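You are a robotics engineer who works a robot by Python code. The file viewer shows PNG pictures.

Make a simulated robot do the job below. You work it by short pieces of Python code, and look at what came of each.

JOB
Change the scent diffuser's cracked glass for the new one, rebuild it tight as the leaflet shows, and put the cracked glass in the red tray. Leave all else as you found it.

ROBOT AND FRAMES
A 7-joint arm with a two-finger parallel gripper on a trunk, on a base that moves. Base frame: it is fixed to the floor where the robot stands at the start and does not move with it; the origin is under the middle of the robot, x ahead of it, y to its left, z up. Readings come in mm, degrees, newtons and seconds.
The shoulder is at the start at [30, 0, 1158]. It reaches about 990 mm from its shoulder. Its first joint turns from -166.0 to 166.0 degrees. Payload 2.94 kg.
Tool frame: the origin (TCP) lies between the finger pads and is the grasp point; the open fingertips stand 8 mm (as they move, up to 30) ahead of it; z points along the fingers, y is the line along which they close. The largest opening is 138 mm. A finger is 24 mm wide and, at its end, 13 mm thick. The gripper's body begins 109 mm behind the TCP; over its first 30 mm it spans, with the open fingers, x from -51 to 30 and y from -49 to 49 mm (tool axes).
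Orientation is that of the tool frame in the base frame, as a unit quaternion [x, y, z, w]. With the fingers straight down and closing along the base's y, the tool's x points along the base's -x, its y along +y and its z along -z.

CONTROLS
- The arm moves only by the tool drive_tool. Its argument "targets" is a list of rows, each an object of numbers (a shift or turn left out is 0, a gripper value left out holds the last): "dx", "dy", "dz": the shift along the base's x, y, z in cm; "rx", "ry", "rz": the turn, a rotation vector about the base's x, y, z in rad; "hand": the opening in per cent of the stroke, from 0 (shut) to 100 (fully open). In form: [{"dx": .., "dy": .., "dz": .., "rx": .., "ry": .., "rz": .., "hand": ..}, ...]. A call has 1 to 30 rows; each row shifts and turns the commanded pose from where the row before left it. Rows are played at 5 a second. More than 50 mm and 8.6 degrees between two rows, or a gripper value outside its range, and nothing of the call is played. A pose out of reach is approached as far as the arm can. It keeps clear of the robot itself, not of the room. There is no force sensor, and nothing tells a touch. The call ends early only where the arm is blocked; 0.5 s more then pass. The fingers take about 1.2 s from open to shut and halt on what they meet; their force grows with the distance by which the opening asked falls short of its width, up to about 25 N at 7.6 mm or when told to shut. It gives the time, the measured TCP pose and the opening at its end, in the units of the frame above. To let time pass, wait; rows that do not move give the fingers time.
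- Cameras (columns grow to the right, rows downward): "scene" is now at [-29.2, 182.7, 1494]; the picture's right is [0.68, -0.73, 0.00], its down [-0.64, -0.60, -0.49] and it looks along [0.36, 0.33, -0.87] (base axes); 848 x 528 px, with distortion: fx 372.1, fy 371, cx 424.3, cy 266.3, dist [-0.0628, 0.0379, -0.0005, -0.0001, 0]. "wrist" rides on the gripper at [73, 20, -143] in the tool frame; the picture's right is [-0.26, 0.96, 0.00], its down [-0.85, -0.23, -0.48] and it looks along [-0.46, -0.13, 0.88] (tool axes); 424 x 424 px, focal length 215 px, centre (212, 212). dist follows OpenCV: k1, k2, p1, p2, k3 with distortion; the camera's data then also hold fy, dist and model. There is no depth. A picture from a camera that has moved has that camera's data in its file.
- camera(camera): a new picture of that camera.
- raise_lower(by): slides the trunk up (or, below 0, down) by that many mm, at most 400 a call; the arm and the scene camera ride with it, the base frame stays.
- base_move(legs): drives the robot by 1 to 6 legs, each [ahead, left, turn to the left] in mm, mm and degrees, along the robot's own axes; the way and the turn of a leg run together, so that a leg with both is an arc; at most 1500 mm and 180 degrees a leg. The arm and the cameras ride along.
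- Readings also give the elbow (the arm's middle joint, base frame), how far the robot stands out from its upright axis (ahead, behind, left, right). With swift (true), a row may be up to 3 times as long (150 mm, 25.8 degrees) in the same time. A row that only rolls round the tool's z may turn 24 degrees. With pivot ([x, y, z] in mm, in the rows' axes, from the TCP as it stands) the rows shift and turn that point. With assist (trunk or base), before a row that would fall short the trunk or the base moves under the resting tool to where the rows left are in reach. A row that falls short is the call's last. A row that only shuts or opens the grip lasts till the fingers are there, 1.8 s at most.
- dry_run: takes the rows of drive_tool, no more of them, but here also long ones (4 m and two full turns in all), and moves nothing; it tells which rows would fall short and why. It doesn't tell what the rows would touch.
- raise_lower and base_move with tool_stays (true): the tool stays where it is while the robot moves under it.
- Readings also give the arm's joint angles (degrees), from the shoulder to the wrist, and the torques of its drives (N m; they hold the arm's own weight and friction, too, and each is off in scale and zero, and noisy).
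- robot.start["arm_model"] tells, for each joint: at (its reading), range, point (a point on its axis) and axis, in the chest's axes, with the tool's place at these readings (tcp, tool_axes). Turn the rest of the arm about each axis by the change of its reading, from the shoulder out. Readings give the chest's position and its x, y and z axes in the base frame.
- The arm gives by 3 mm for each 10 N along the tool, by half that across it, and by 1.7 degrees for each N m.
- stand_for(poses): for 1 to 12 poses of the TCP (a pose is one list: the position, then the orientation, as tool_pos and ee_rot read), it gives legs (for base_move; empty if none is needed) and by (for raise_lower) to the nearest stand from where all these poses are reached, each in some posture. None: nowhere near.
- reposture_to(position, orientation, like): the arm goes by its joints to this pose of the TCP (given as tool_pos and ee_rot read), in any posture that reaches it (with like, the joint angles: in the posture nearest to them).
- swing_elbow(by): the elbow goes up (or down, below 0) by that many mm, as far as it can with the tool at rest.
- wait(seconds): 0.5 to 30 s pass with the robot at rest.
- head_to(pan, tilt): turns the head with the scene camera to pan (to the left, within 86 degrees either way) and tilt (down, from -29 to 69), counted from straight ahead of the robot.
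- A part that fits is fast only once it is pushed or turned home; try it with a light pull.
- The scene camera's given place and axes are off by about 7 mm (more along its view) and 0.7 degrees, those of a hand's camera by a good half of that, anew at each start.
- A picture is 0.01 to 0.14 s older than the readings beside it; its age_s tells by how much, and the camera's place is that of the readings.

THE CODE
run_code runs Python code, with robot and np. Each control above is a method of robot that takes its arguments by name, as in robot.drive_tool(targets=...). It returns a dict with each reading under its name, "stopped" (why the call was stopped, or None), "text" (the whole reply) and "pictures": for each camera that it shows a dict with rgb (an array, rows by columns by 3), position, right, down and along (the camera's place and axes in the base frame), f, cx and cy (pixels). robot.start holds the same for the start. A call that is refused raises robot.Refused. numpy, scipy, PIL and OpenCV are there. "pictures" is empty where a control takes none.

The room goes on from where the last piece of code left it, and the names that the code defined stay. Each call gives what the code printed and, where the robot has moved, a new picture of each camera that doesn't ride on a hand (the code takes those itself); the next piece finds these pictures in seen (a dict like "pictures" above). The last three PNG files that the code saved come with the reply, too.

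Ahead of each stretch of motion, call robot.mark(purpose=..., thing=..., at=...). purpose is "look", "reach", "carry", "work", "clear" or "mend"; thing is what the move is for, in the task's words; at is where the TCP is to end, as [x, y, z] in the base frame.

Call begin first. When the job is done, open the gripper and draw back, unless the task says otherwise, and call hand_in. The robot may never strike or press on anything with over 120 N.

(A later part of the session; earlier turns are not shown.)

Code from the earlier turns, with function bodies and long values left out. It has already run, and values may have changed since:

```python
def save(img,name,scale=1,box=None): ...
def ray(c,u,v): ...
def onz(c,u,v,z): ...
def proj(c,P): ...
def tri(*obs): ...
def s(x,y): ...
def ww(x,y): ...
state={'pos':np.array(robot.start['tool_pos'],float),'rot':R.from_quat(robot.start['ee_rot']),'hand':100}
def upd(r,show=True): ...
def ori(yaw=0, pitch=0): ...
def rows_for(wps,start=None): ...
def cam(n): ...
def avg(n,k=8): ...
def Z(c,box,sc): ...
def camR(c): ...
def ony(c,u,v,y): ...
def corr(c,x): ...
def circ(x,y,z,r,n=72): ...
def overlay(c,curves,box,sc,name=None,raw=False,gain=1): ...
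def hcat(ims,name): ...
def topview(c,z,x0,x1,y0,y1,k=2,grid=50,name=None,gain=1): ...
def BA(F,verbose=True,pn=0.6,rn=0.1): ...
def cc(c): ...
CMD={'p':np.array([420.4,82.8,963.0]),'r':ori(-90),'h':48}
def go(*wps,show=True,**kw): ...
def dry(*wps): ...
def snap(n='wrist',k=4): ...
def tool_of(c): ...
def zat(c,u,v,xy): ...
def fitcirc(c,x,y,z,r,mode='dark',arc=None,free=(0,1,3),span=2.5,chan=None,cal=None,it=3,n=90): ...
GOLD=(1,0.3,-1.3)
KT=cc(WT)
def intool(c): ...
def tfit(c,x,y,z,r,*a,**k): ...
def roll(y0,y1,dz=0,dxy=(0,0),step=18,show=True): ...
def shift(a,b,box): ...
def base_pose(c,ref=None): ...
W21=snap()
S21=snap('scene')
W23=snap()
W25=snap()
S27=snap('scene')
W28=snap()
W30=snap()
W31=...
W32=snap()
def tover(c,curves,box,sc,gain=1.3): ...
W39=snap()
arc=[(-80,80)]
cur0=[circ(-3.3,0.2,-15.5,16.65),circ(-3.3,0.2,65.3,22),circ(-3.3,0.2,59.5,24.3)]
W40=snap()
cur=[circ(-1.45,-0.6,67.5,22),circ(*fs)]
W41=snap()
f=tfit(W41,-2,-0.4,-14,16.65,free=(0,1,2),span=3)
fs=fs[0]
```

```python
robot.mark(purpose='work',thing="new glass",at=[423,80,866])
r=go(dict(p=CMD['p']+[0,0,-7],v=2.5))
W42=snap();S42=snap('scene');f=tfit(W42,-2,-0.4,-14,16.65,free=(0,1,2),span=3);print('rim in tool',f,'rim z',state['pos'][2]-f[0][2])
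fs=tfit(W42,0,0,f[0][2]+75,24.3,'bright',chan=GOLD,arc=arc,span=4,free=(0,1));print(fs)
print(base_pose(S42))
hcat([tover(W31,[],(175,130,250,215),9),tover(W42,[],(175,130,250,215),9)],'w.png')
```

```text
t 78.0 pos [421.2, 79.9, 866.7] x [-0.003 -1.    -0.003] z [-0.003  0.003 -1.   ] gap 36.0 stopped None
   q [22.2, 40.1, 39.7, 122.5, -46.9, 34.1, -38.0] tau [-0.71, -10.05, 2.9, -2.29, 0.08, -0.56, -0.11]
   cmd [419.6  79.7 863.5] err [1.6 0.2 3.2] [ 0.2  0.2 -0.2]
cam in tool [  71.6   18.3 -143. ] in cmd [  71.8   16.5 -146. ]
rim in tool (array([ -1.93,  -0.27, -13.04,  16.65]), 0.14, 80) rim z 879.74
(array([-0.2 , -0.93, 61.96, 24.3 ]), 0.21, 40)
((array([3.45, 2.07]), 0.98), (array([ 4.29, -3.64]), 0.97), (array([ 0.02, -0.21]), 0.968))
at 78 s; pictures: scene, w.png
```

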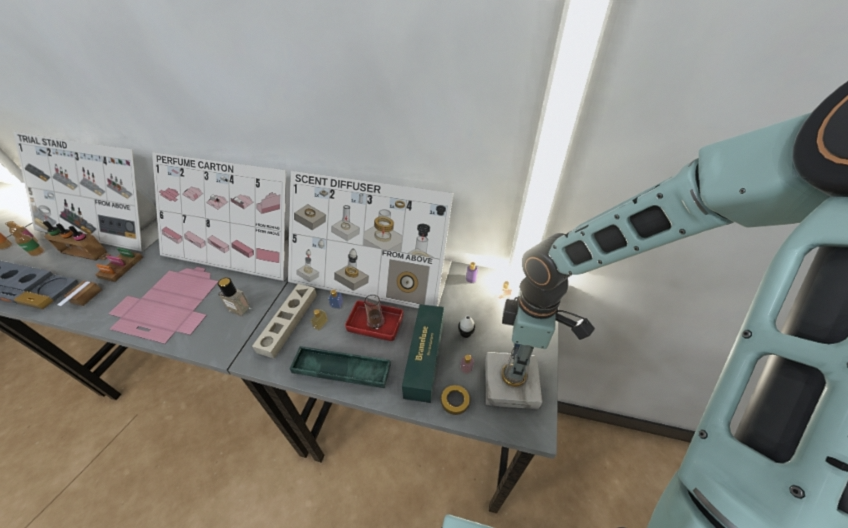

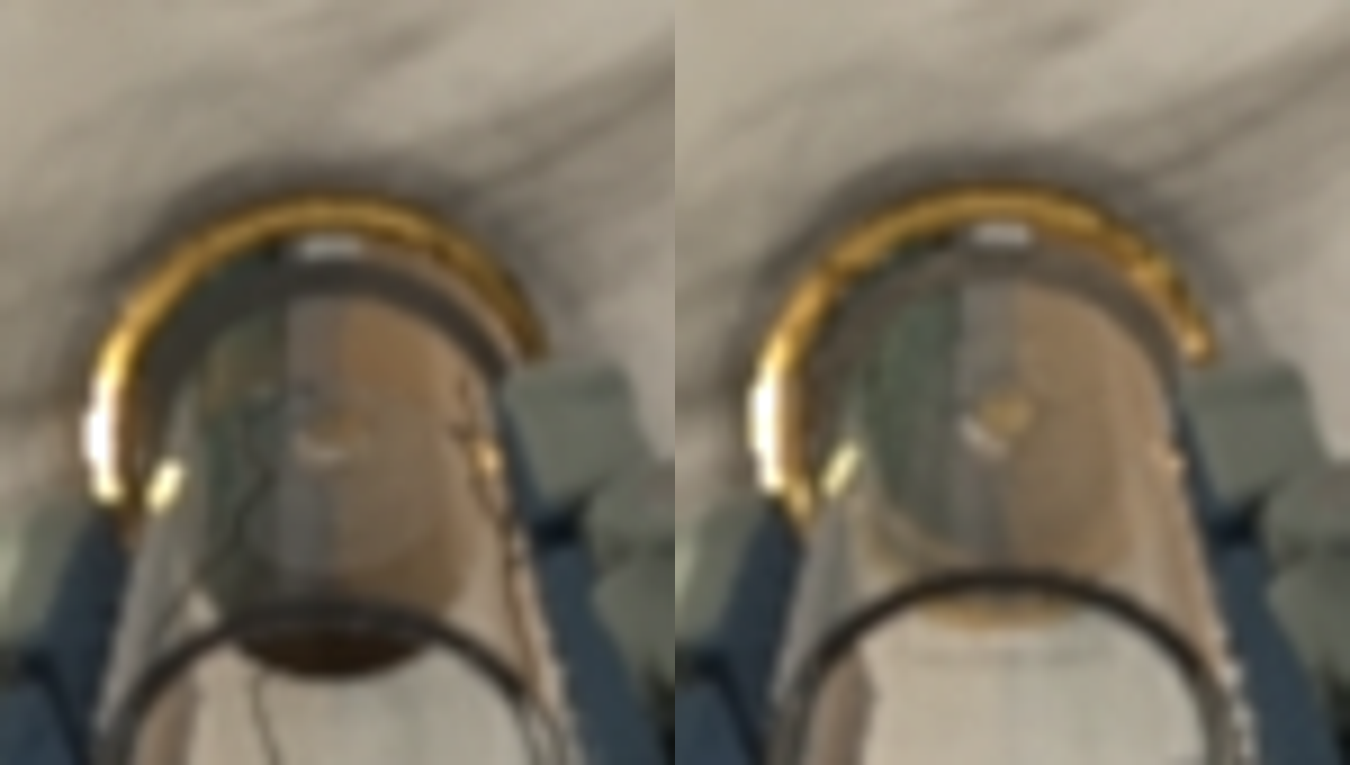

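```python
robot.mark(purpose='clear',thing="new glass",at=[421,80,925])
r=go(dict(p=CMD['p']+[0,0,2.5],h=27),dict(h=40),dict(p=[419.6,79.7,922],h=46,v=30),show=False)
robot.mark(purpose='reach',thing="diffuser's gold ring",at=[352,190,791])
r=go(dict(p=[395,118,928],h=52),dict(p=[358,178,890],h=55),dict(p=[350,190,840]),dict(p=[350,190,812],v=28))
W43=snap();S43=snap('scene')
zr=16+(state['pos'][2]-790)
print('hole',tfit(W43,-1,0,zr,18.2,'up',chan=GOLD,span=4),'ref',tfit(W28,-1,0,16,18.2,'up',chan=GOLD,span=3))
print('outer',tfit(W43,-1,0,zr,29.3,'down',chan=GOLD,span=4,arc=[(110,250)],free=(0,1)),'ref',tfit(W28,-1,0,16,29.3,'down',chan=GOLD,span=3,arc=[(110,250)],free=(0,1)))
print('new rim',fitcirc(S43,423,80,880,16.65,free=(0,1)),'old',fitcirc(S27,423,80,880,16.65,free=(0,1)))
save(W43['rgb'],'w.png',2.5)
hcat([overlay(c,[],(470,320,560,420),7) for c in(S27,S43)],'c.png')
```

```text
t 81.5 pos [353.2, 192.3, 811.0] x [-0.003 -1.     0.001] z [-0.004 -0.001 -1.   ] gap 76.0 stopped None
   q [-4.3, 44.2, 29.5, 125.8, -56.1, 24.3, -9.8] tau [-0.37, -14.05, 2.51, -1.78, -0.01, -0.11, -0.06]
   cmd [350. 190. 812.] err [ 3.2  2.3 -1. ] [-0.1  0.2 -0.2]
cam in tool [  73.5   18.8 -143.6] in cmd [  70.9   15.2 -142.8]
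hole (array([ 0.94,  0.44, 37.  , 18.01]), 0.19, 90) ref (array([-0.9 , -0.12, 16.  , 18.21]), 0.16, 90)
outer (array([ 0.41,  0.31, 37.  , 29.3 ]), 0.19, 35) ref (array([-1.39, -0.45, 16.  , 29.3 ]), 0.14, 35)
new rim (array([422.47,  79.52, 880.  ,  16.65]), 0.25, 90) old (array([423.02,  79.72, 880.  ,  16.65]), 0.25, 86)
at 81 s; pictures: scene, w.png, c.png
```

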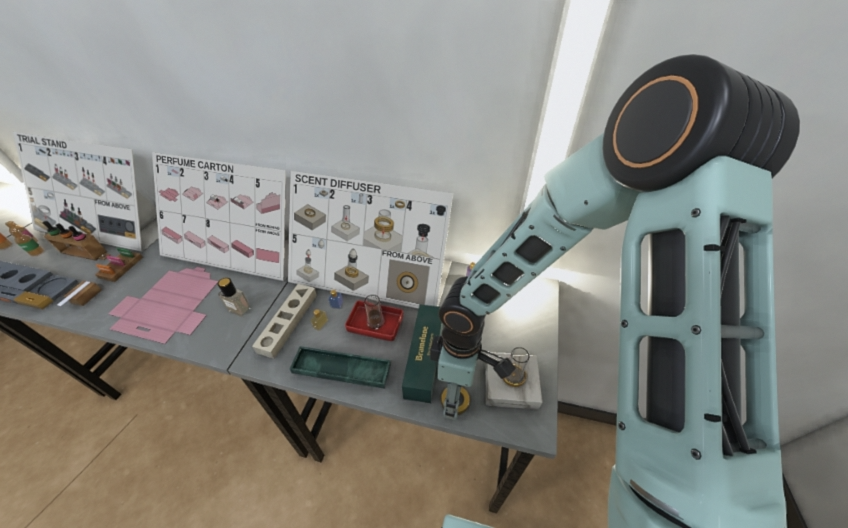

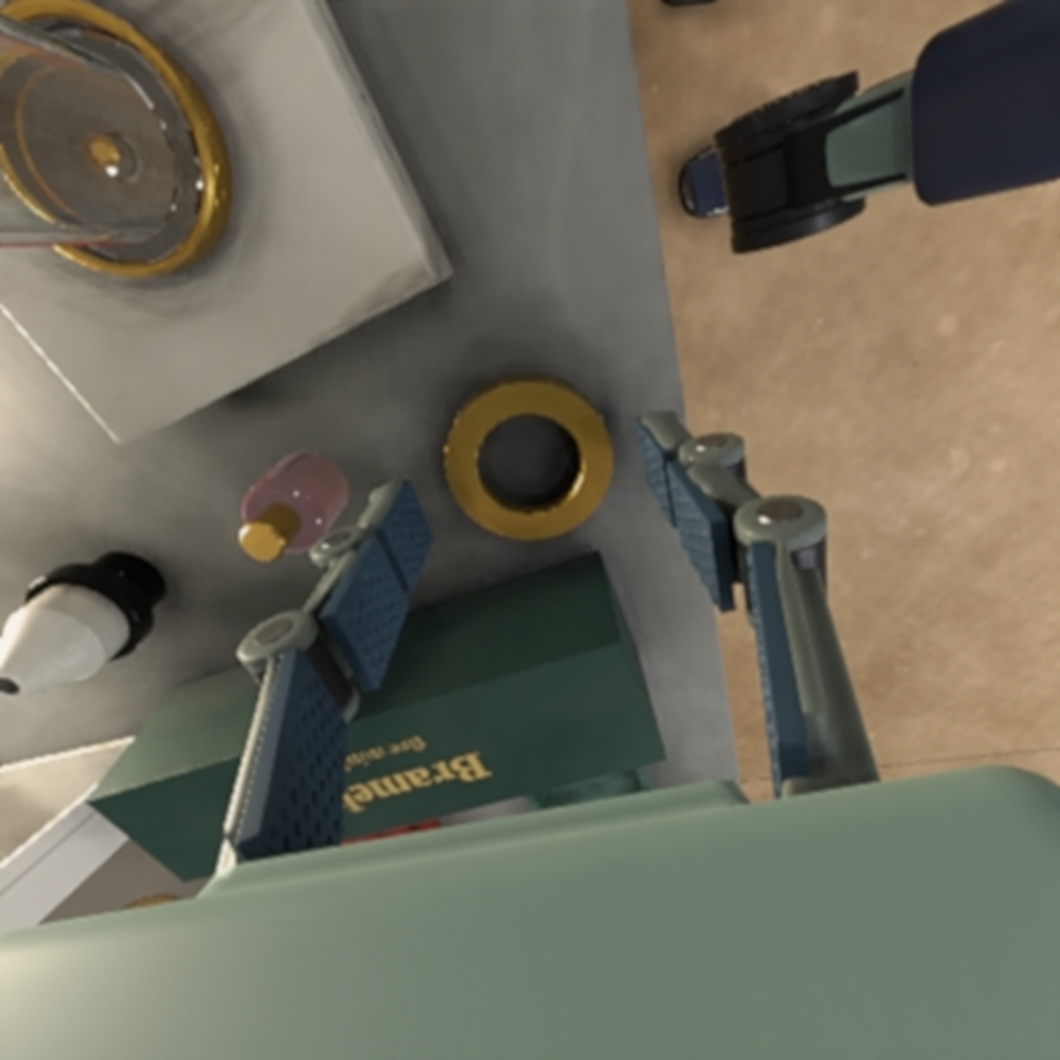

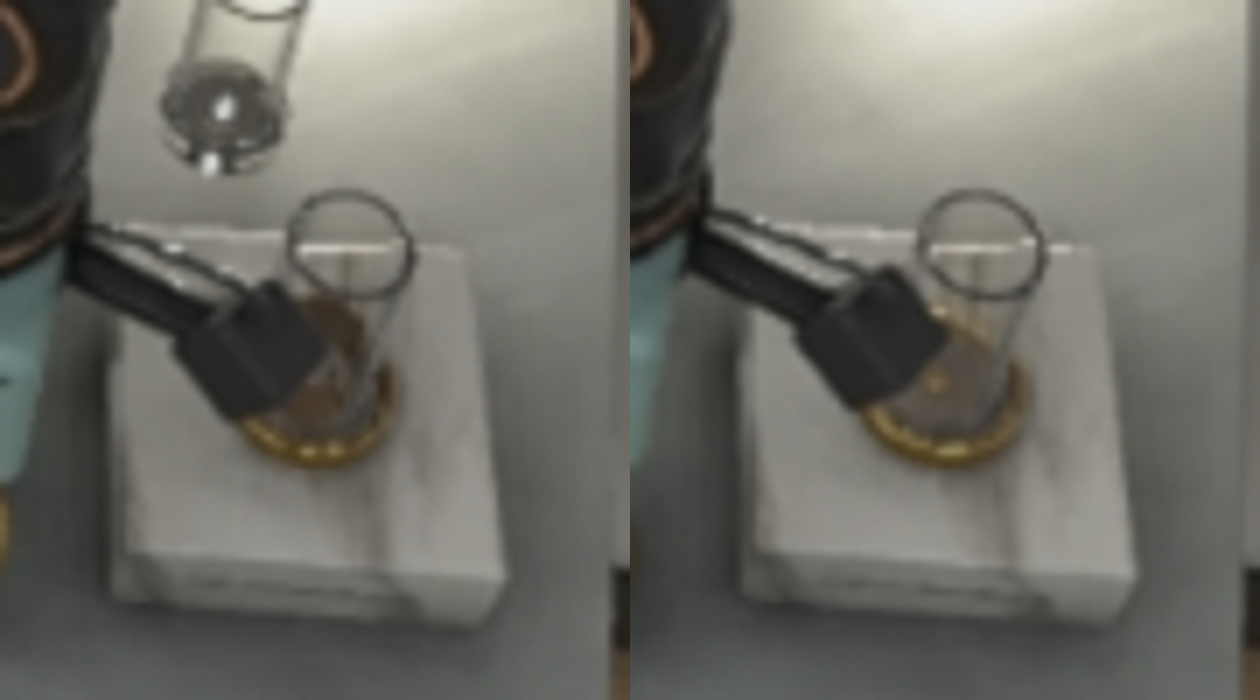

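```python
r=go(dict(p=[349.6,189.2,798],v=14,h=52),dict(p=[349.6,189.2,791],v=7,h=50))
W44=snap();f=tfit(W44,-1,0,16.3,29.3,'down',chan=GOLD,span=4,arc=[(110,250)],free=(0,1));print('outer',f)
if abs(f[0][0]+1.8)<1.5 and abs(f[0][1]+0.45)<2:
    r=go(dict(h=30),dict(n=1))
    W45=snap();print('outer',tfit(W45,-1,0,16.3,29.3,'down',chan=GOLD,span=4,arc=[(110,250)],free=(0,1)),'hole',tfit(W45,-1,0,16.3,18.2,'up',chan=GOLD,span=3))
    hcat([overlay(c,[],(145,125,280,260),4,gain=1.3) for c in(W28,W45)],'w.png')
```

```text
t 82.5 pos [352.8, 190.3, 790.7] x [-0.003 -1.     0.   ] z [-0.006  0.    -1.   ] gap 68.2 stopped None
   q [-6.2, 46.9, 26.9, 125.2, -60.3, 22.2, -6.1] tau [0.35, -14.62, 2.7, -1.15, 0.05, -0.09, -0.06]
   cmd [349.6 189.2 791. ] err [ 3.2  1.1 -0.3] [ 0.   0.3 -0.2]
cam in tool [  72.9   20.  -143.3] in cmd [  71.7   16.2 -143.1]
outer (array([-1.06, -0.26, 16.3 , 29.3 ]), 0.01, 35)
t 83.2 pos [352.8, 190.3, 790.7] x [-0.003 -1.     0.   ] z [-0.006  0.    -1.   ] gap 58.8 stopped None
   q [-6.2, 46.9, 26.9, 125.2, -60.3, 22.2, -6.1] tau [-0.14, -14.36, 2.88, -1.67, 0.15, 0.09, -0.11]
   cmd [349.6 189.2 791. ] err [ 3.2  1.1 -0.3] [ 0.   0.3 -0.2]
cam in tool [  72.9   20.  -143.4] in cmd [  71.7   16.2 -143.2]
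outer (array([-1. , -0.3, 16.3, 29.3]), 0.02, 35) hole (array([-0.79,  0.06, 16.3 , 17.98]), 0.15, 90)
at 83 s; pictures: scene, w.png
```

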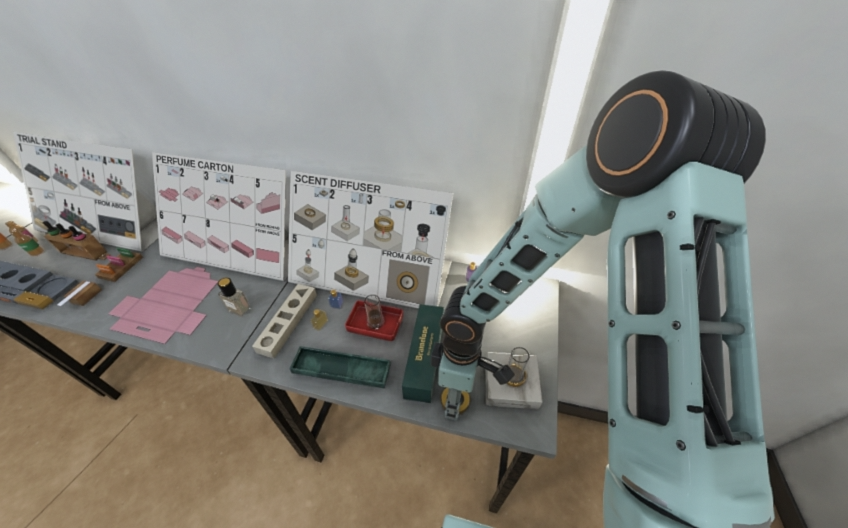

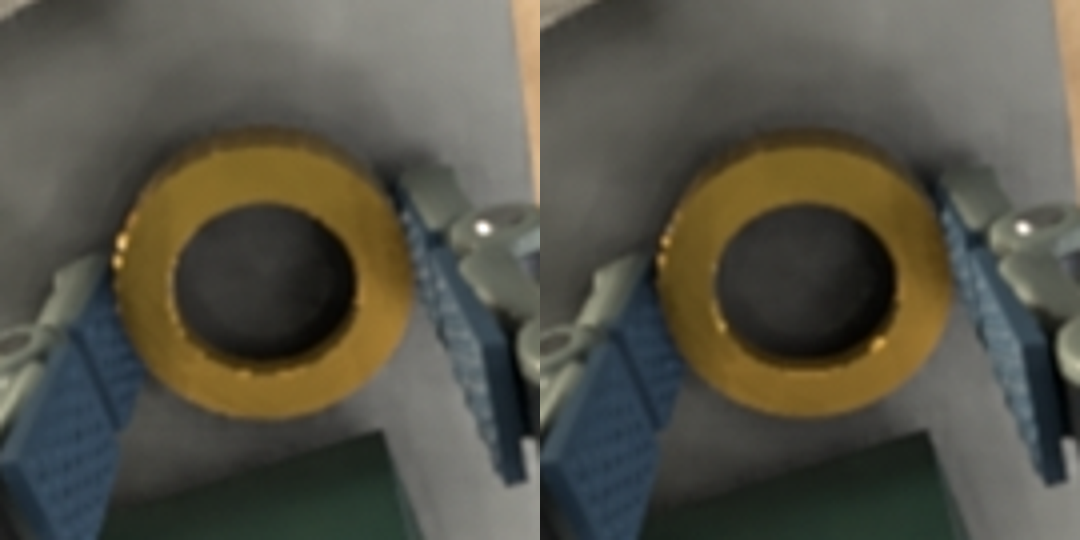

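```python
robot.mark(purpose='carry',thing="diffuser's gold ring",at=[422,79,834])
wps=[dict(p=[350,190,812],v=21),dict(p=[352,187,865],r=ori(112),w=8.4),dict(p=[368,160,918],r=ori(160),w=8.4),dict(p=[405,100,932],r=ori(205),w=8.4),dict(p=[419.6,79.2,925],r=ori(230),w=8.4),dict(p=[419.6,79.2,908],v=9)]
dry(*wps)
r=go(*wps)
W46=snap();S46=snap('scene')
zr=state['pos'][2]-880
print('outer',tfit(W46,-1,0,16.3,29.3,'down',chan=GOLD,span=3,arc=[(110,250)],free=(0,1)))
f=tfit(W46,-1,0,zr,16.65,free=(0,1),span=3,arc=[(100,260)]);print('rim',f)
hcat([tover(W46,[],(170,150,255,235),8),tover(W46,[circ(*f[0]),circ(-1.1,-0.3,16.3,18.7)],(170,150,255,235),8)],'w.png')
```

```text
every row is in reach
t 88.0 pos [422.7, 82.1, 906.5] x [ 0.644  0.765 -0.007] z [-0.004 -0.006 -1.   ] gap 58.8 stopped None
   q [42.7, 54.9, 70.5, 122.3, -66.2, 58.0, -163.5] tau [0.43, -13.13, 7.34, -2.45, 0.03, -0.13, -0.06]
   cmd [419.6  79.2 908. ] err [ 3.1  2.9 -1.5] [-0.4  0.2 -0.1]
cam in tool [  72.6   18.3 -141.7] in cmd [  77.8   18.8 -139.7]
outer (array([-0.84, -0.15, 16.3 , 29.3 ]), 0.12, 35)
rim (array([-2.79,  0.09, 26.5 , 16.65]), 0.14, 40)
at 88 s; pictures: scene, w.png
```

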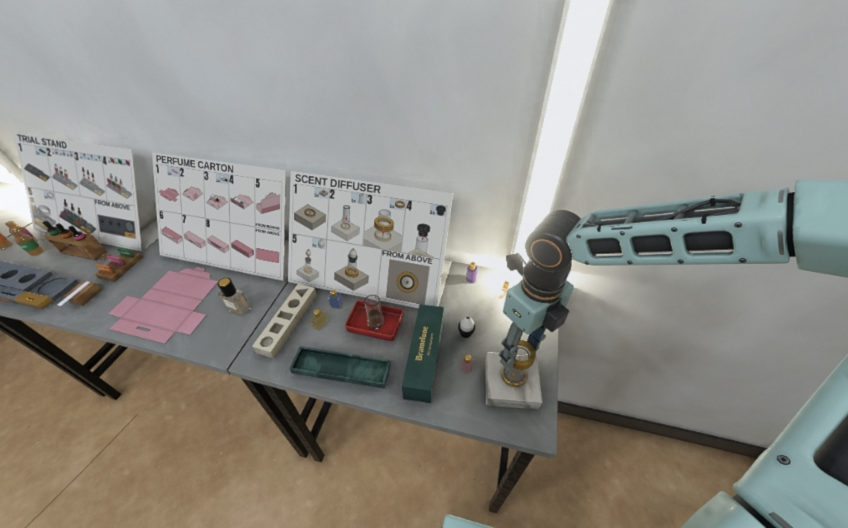

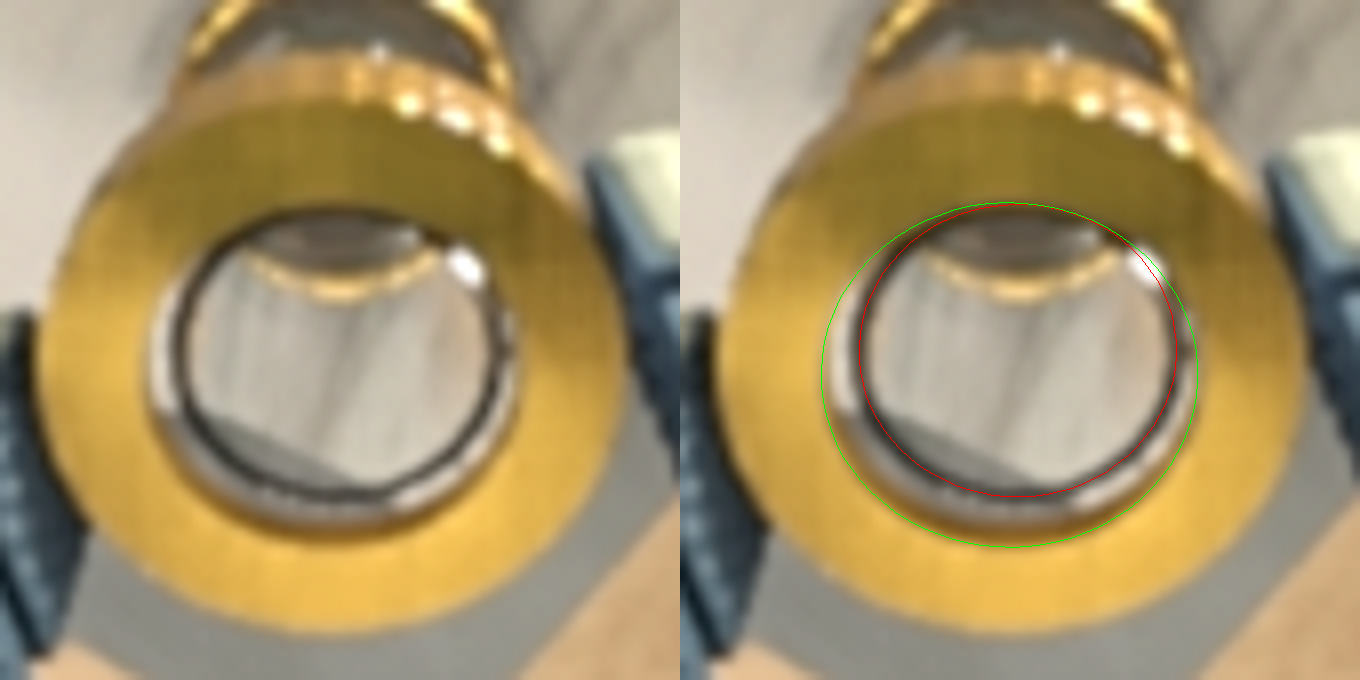

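```python
r=go(dict(p=CMD['p']+[-0.7,-1.0,-5.5],v=3))
W47=snap()
zr=state['pos'][2]-880
f=tfit(W47,-1,0,zr,16.65,free=(0,1),span=3,arc=[(60,300)]);print('rim',f,tfit(W47,-1,0,zr,16.65,free=(0,1,2),span=2))
hcat([tover(W47,[],(170,150,255,235),8),tover(W47,[circ(*f[0]),circ(-1.1,-0.3,16.3,18.7)],(170,150,255,235),8)],'w.png')
```

```text
t 88.7 pos [421.5, 80.1, 901.2] x [ 0.644  0.765 -0.007] z [-0.004 -0.006 -1.   ] gap 58.8 stopped None
   q [42.7, 55.3, 69.8, 122.4, -66.8, 57.5, -163.4] tau [0.2, -12.5, 7.22, -2.46, -0.04, -0.08, -0.04]
   cmd [418.9  78.2 902.5] err [ 2.6  1.9 -1.3] [-0.4  0.2 -0.1]
cam in tool [  73.6   20.2 -143.1] in cmd [  77.7   20.9 -141.3]
rim (array([-1.97, -1.29, 21.2 , 16.65]), 0.15, 57) (array([-1.85, -1.25, 20.91, 16.65]), 0.1, 88)
at 89 s; pictures: scene, w.png
```

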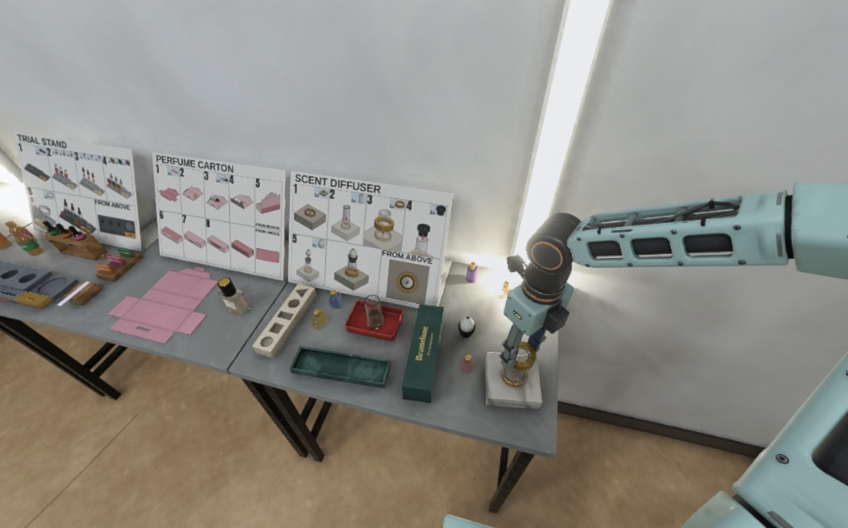

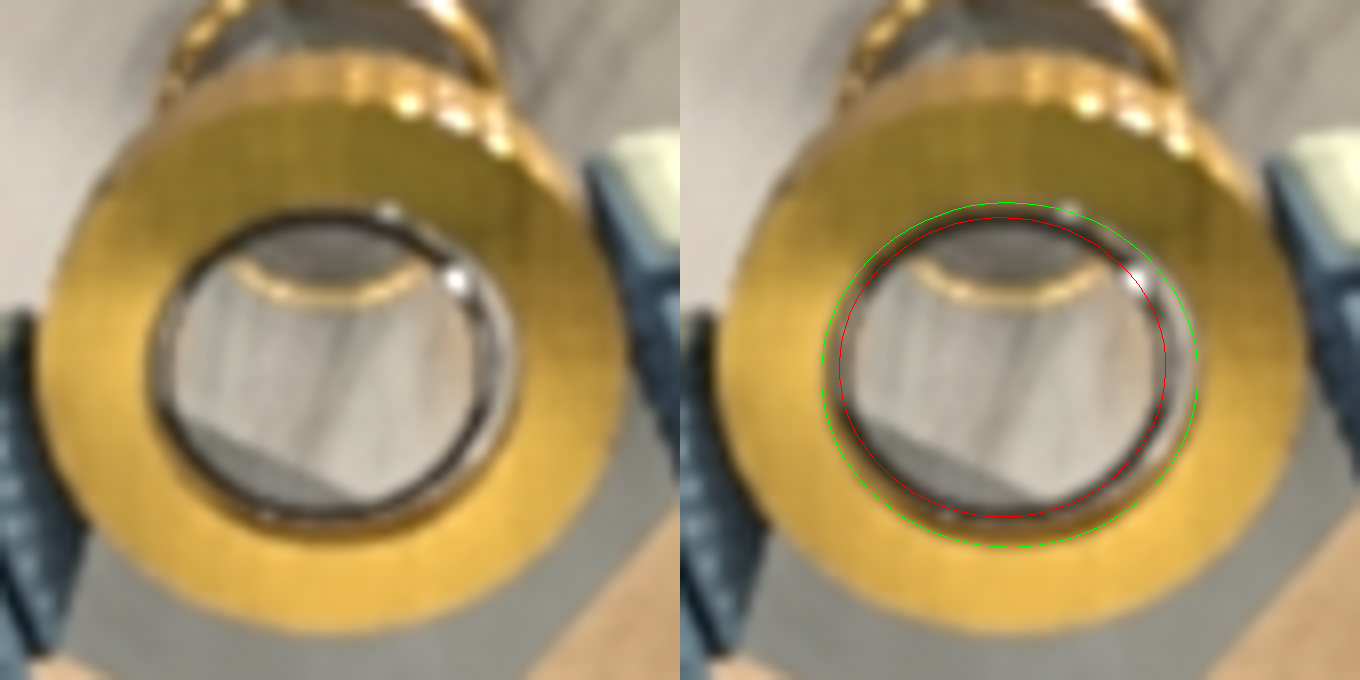

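```python
r=go(dict(p=CMD['p']+[-1.2,0,-1.0]),dict(p=CMD['p']+[-1.2,0,-10],v=2.5))
W48=snap()
zr=state['pos'][2]-880
f=tfit(W48,-1,0,zr,16.65,free=(0,1,2),span=3);print('rim',f)
print('outer',tfit(W48,-1,0,16.3,29.3,'down',chan=GOLD,span=3,arc=[(110,250)],free=(0,1)))
hcat([tover(W48,[],(170,150,255,235),8),tover(W48,[circ(*f[0]),circ(-1.1,-0.3,16.3,18.7)],(170,150,255,235),8)],'w.png')
```

```text
t 90.2 pos [421.5, 80.2, 892.3] x [ 0.644  0.765 -0.007] z [-0.004 -0.006 -1.   ] gap 58.8 stopped None
   q [42.0, 55.8, 68.6, 122.7, -68.0, 56.6, -162.5] tau [-0.09, -12.93, 6.99, -2.28, 0.0, -0.17, -0.04]
   cmd [417.7  78.2 892.5] err [ 3.8  2.  -0.2] [-0.4  0.2 -0.1]
cam in tool [  72.7   19.1 -142.6] in cmd [  77.7   20.7 -141.9]
rim (array([-1.49, -0.3 , 13.76, 16.65]), 0.15, 90)
outer (array([-0.84, -0.1 , 16.3 , 29.3 ]), 0.14, 35)
at 90 s; pictures: scene, w.png
```

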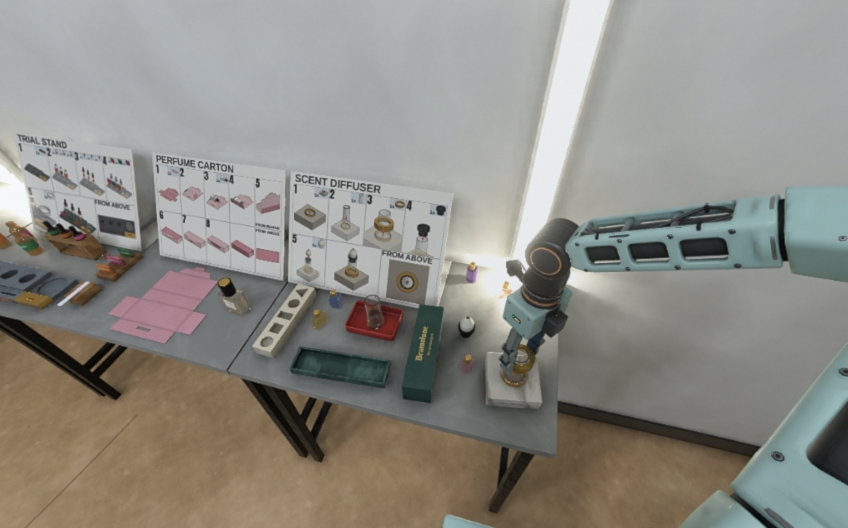

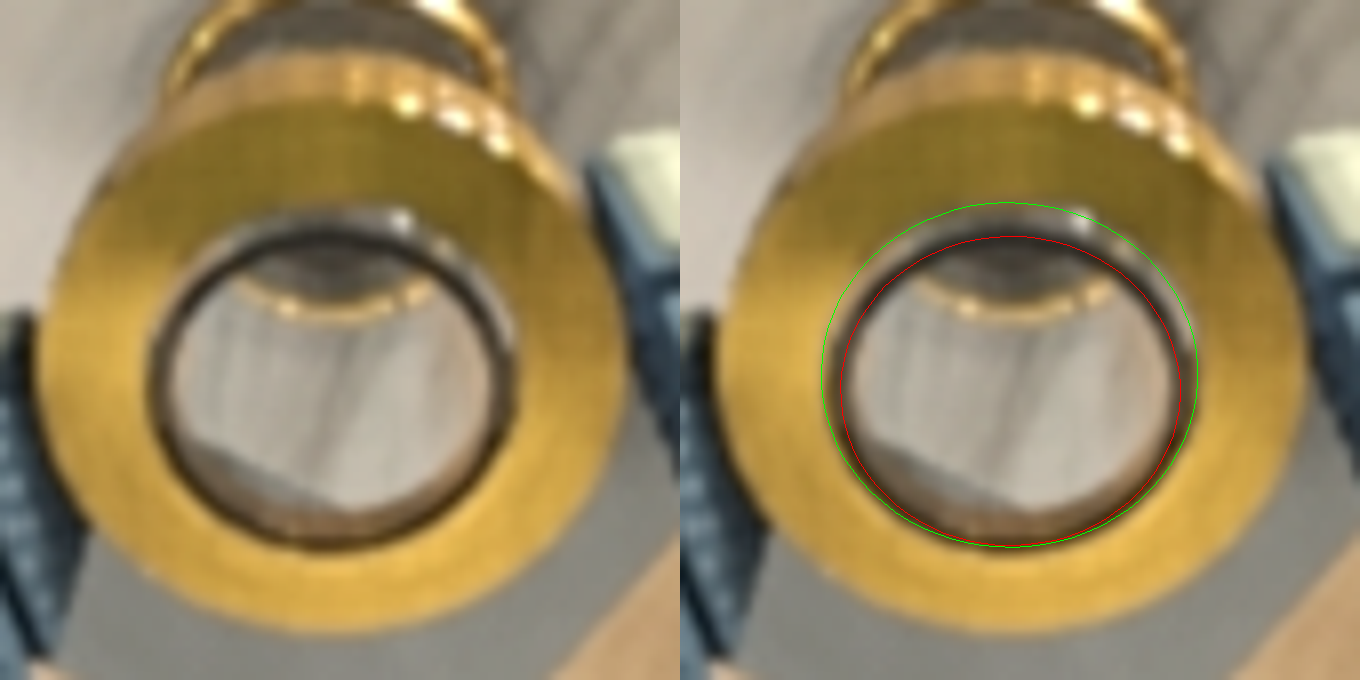

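```python
r=go(dict(p=[418.0,78.4,840],v=14))
W49=snap();S49=snap('scene')
f=tfit(W49,-1,0,state['pos'][2]-880 if False else 880-state['pos'][2] and -(880-state['pos'][2]),16.65,free=(0,1,2),span=3);print('rim',f)
print(base_pose(S49))
hcat([tover(c,[],(165,135,260,285),5) for c in(W25,W49)],'w.png')
```

```text
t 91.3 pos [421.2, 80.8, 840.0] x [ 0.647  0.762 -0.009] z [-0.006 -0.007 -1.   ] gap 58.8 stopped None
   q [37.8, 60.0, 61.1, 122.3, -75.2, 52.1, -158.3] tau [0.12, -14.11, 7.18, -1.22, 0.03, -0.06, -0.05]
   cmd [418.   78.4 840. ] err [3.2 2.4 0. ] [-0.4  0.3 -0.4]
cam in tool [  72.4   19.2 -143.4] in cmd [  77.5   20.5 -142.8]
rim (array([ -2.71,   0.11, -39.2 ,  16.65]), 0.15, 90)
((array([3.48, 2.24]), 0.979), (array([ 4.28, -3.44]), 0.976), (array([-0.19, -0.12]), 0.995))
at 91 s; pictures: scene, w.png
```

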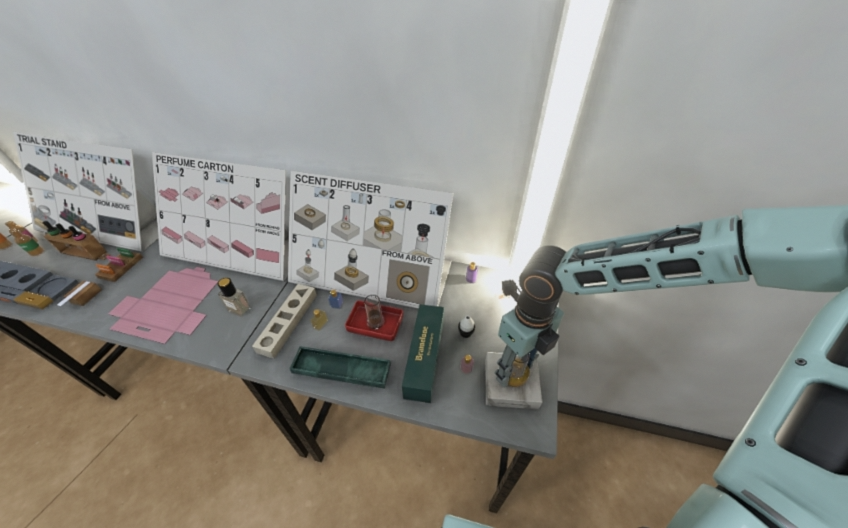

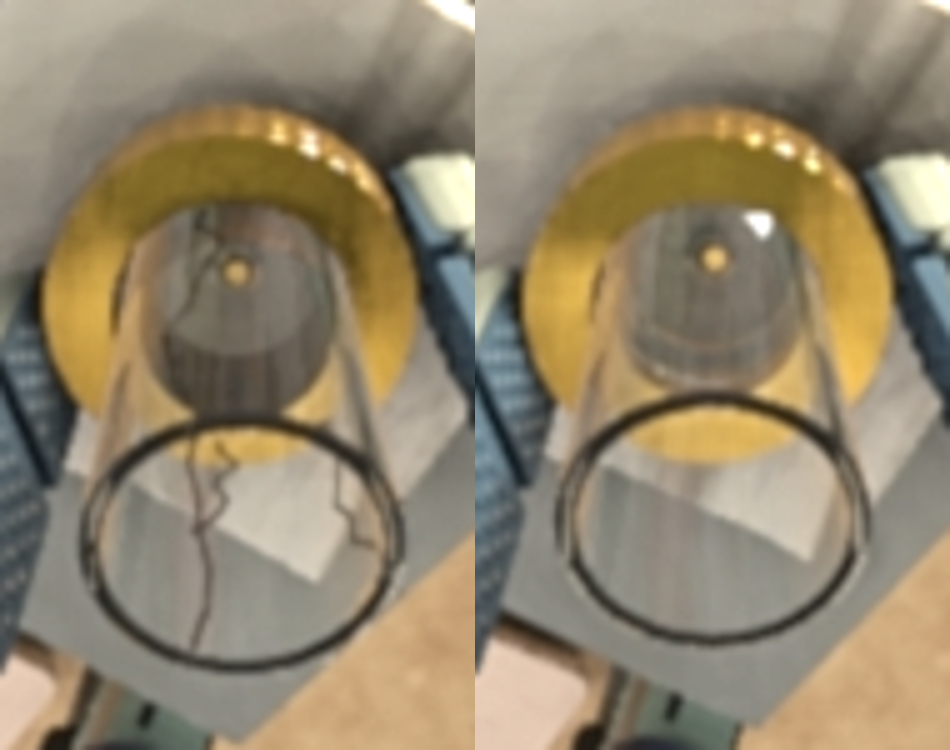

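```python
def rim(c,z,span=3): 
    f=tfit(c,-1.6,-0.3,z,16.65,free=(0,1,2),span=span,it=4);return f
r=go(dict(p=[417.5,77.8,837]),dict(p=[417.5,77.8,831.5],v=3))
W50=snap();print('rim',rim(W50,-46))
hcat([tover(c,[],(165,135,260,285),5) for c in(W21,W50)],'w.png')
```

```text
t 92.1 pos [419.8, 78.6, 835.6] x [ 0.647  0.762 -0.01 ] z [-0.005 -0.009 -1.   ] gap 58.8 stopped None
   q [37.8, 61.2, 61.0, 122.1, -76.6, 52.6, -157.7] tau [-0.99, -9.28, 4.66, 0.65, 0.47, -0.82, -0.03]
   cmd [417.5  77.8 831.5] err [2.3 0.8 4.1] [-0.5  0.3 -0.4]
cam in tool [  74.6   19.3 -141.3] in cmd [  78.    20.7 -144.7]
rim (array([ -2.76,  -0.83, -43.7 ,  16.65]), 0.15, 90)
at 92 s; pictures: scene, w.png
```

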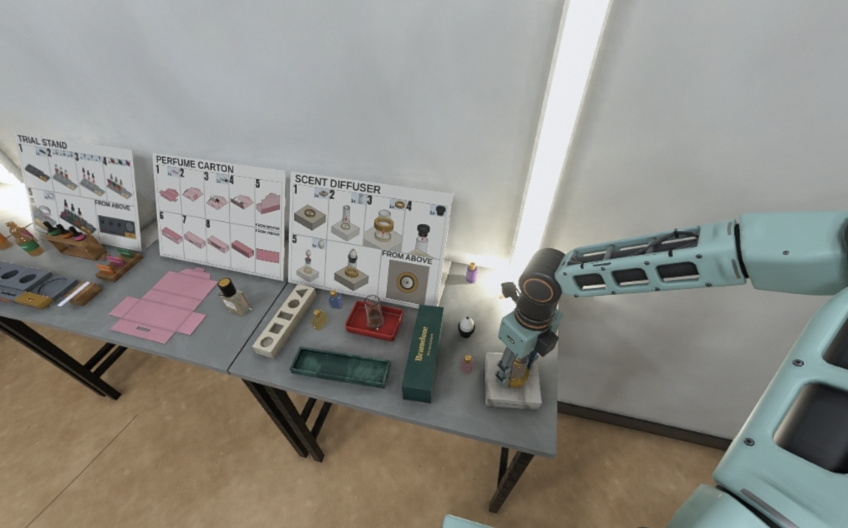

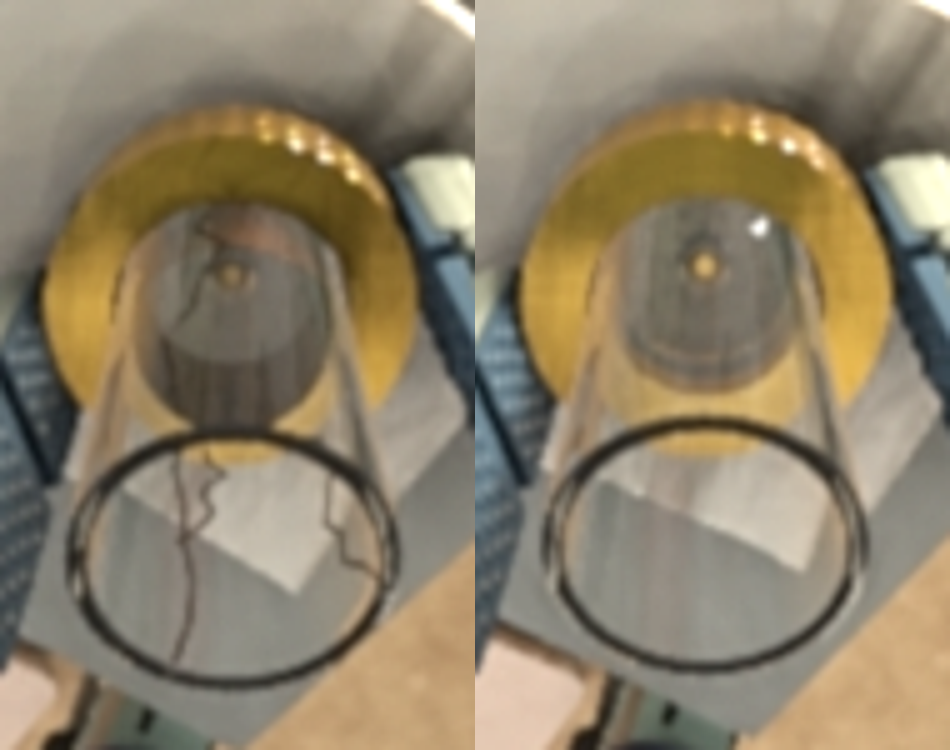

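```python
for n,c in(('W21',W21),('W23',W23),('W25',W25),('W49',W49),('W50',W50)):
    far=tfit(c,-1,0,16,29.3,'down',chan=GOLD,span=2.5,arc=[(150,210)],free=(0,))[0][0]
    near=tfit(c,-1,0,16,18.7,'up',chan=GOLD,span=2.5,arc=[(-30,30)],free=(0,))[0][0]
    nearo=tfit(c,-1,0,29,29.3,'down',chan=GOLD,span=2.5,arc=[(-30,30)],free=(0,))[0][0]
    side=tfit(c,-1,0,16,29.3,'down',chan=GOLD,span=2.5,arc=[(70,110),(250,290)],free=(1,3))[0]
    g=(c['rgb'].astype(float)@np.array(GOLD))[180:197,204:220];g=np.clip(g-g.max()*0.55,0,None);yy,xx=np.mgrid[180:197,204:220]
    u,v=(g*xx).sum()/g.sum()+.5,(g*yy).sum()/g.sum()+.5
    rz={'W21':-47.66,'W23':-48.4,'W25':-44.24,'W49':-39.2,'W50':-43.7}[n]
    print(n,'far',far,'near hole',near,'near bottom',nearo,'y,r',side[[1,3]],'pin',onz(KT,u,v,rz+77).round(2))
hcat([tover(c,[],(170,148,255,235),8) for c in(W49,W50)],'w.png')
S50=snap('scene');hcat([overlay(c,[],(485,345,545,410),11) for c in(S21,S50)],'c.png')
```

```text
W21 far 0.32 near hole -0.68 near bottom -0.63 y,r [-0.33 29.65] pin [ 4.15  3.76 29.34]
W23 far 0.02 near hole -0.75 near bottom -0.69 y,r [-0.29 29.89] pin [ 5.85  4.51 28.6 ]
W25 far 0.47 near hole -0.8 near bottom -0.54 y,r [-0.32 29.73] pin [-0.9   0.78 32.76]
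W49 far 0.98 near hole -1.05 near bottom -0.97 y,r [ 0.07 29.34] pin [-0.5   1.48 37.8 ]
W50 far -1.63 near hole -0.18 near bottom -0.09 y,r [ 0.04 29.4 ] pin [ 0.3 -0.1 33.3]
at 92 s; pictures: w.png, c.png
```

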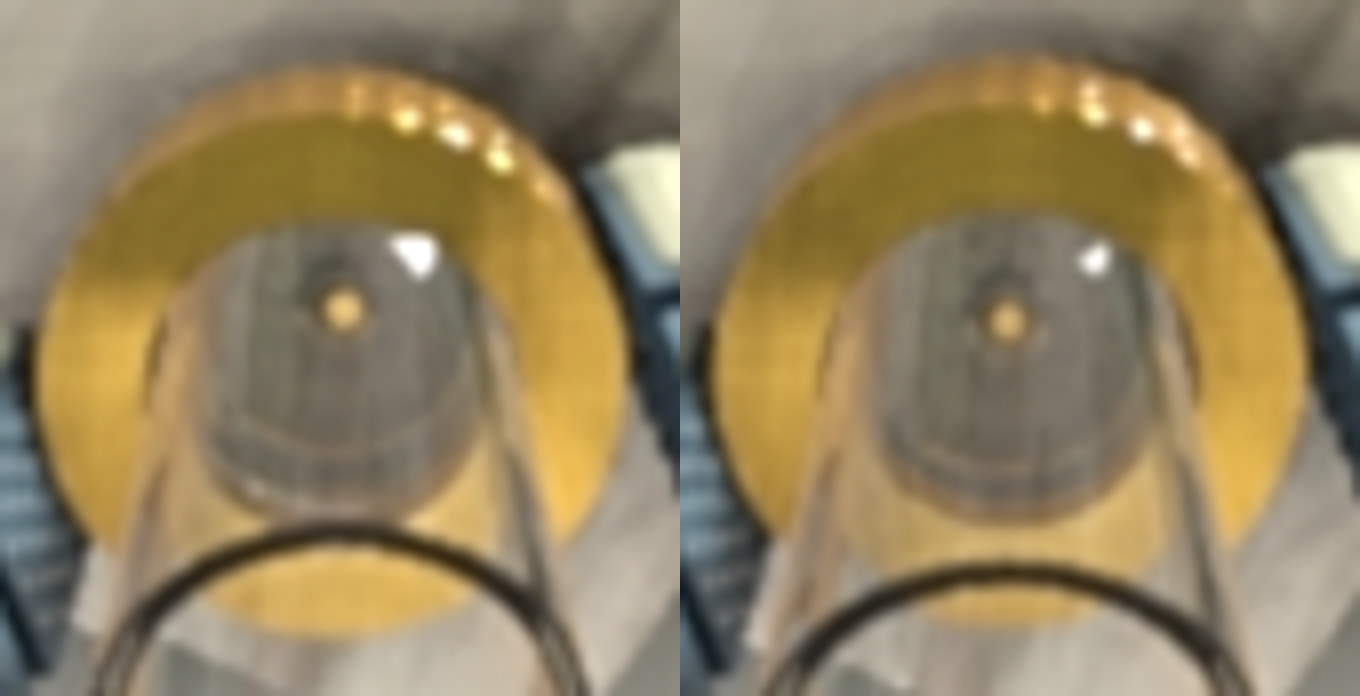

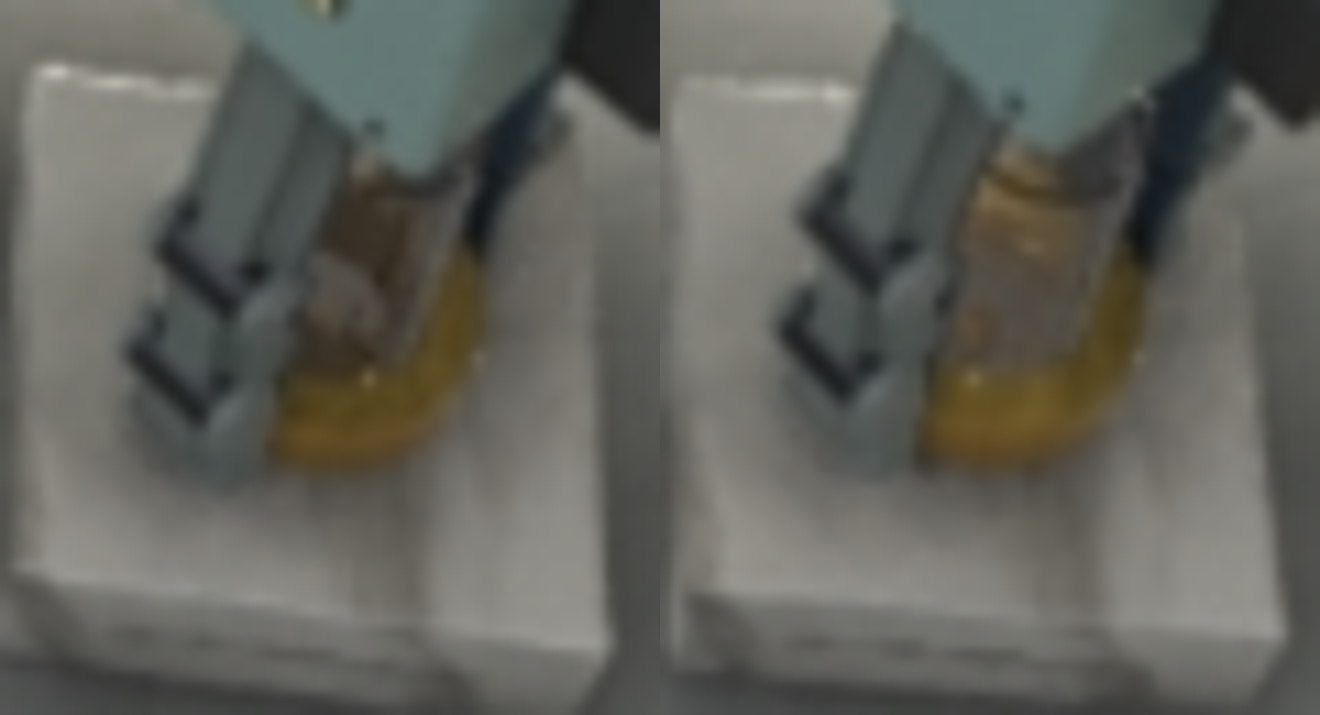

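```python
robot.mark(purpose='work',thing="diffuser's gold ring",at=[421,79,828])
r=roll(230,110,0.5,(0.3,0.3),step=18)
W51=snap();print('rim',rim(W51,-45,4))
S51=snap('scene');print(base_pose(S51))
hcat([tover(c,[],(165,135,260,285),5) for c in(W50,W51)],'w.png')
```

```text
t 94.0 pos [421.1, 80.1, 834.9] x [ 0.344 -0.939 -0.006] z [-0.001  0.006 -1.   ] gap 58.8 stopped None
   q [29.2, 50.5, 48.4, 122.3, -65.1, 39.2, -44.5] tau [0.17, -11.55, 2.56, -0.41, 0.21, 0.31, -0.03]
   cmd [417.8  78.1 832. ] err [3.3 2.  2.9] [0.3 0.1 0.1]
cam in tool [  70.5   19.7 -144. ] in cmd [  70.6   15.9 -146.5]
rim (array([ -1.39,   0.21, -45.06,  16.65]), 0.1, 90)
((array([3.35, 2.21]), 0.977), (array([ 4.12, -3.07]), 0.97), (array([-0.12, -0.28]), 0.996))
at 94 s; pictures: scene, w.png
```

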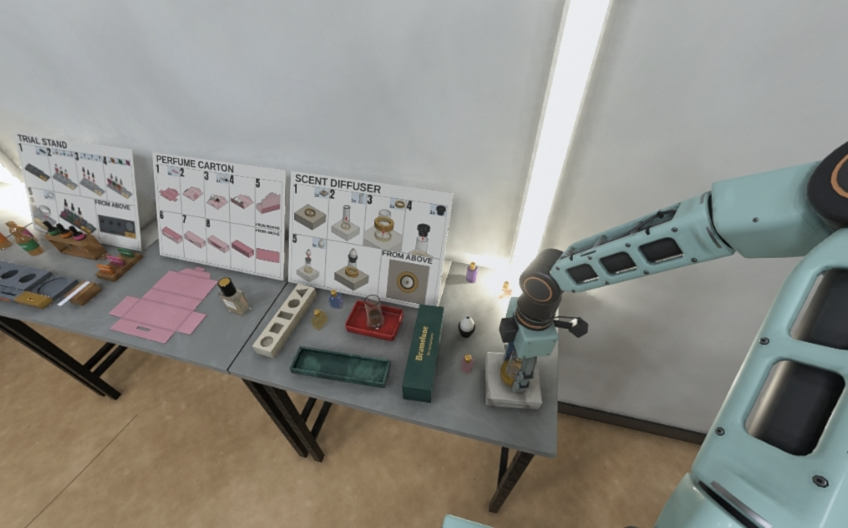

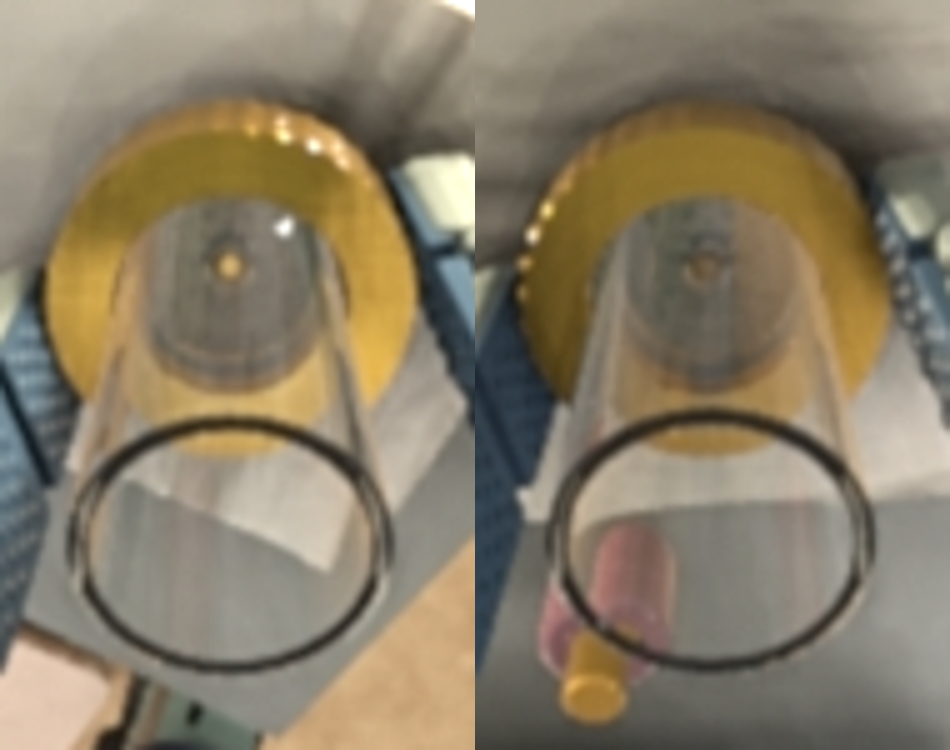

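```python
r=roll(110,-150,-1.0,(0.6,0.4),step=20)
W52=snap();print('rim',rim(W52,-46.5,4))
S52=snap('scene');print(base_pose(S52))
hcat([tover(c,[],(165,135,260,285),5) for c in(W21,W50,W52)],'w.png')
```

```text
t 96.9 pos [420.0, 79.2, 834.3] x [ 0.865  0.502 -0.003] z [-0.001 -0.004 -1.   ] gap 58.4 stopped None
   q [-17.9, 37.7, -7.2, 122.4, 12.0, 20.6, 150.8] tau [-0.86, -11.85, 0.09, -1.67, 0.28, -0.14, -0.09]
   cmd [418.4  78.5 831. ] err [1.6 0.7 3.3] [-0.3  0.1  0.1]
cam in tool [  72.9   20.1 -143.6] in cmd [  75.1   19.7 -146.7]
rim (array([ -1.92,  -0.49, -46.19,  16.65]), 0.19, 90)
((array([3.44, 2.28]), 0.979), (array([ 4.11, -3.27]), 0.97), (array([ 0.04, -0.18]), 0.998))
at 97 s; pictures: scene, w.png
```

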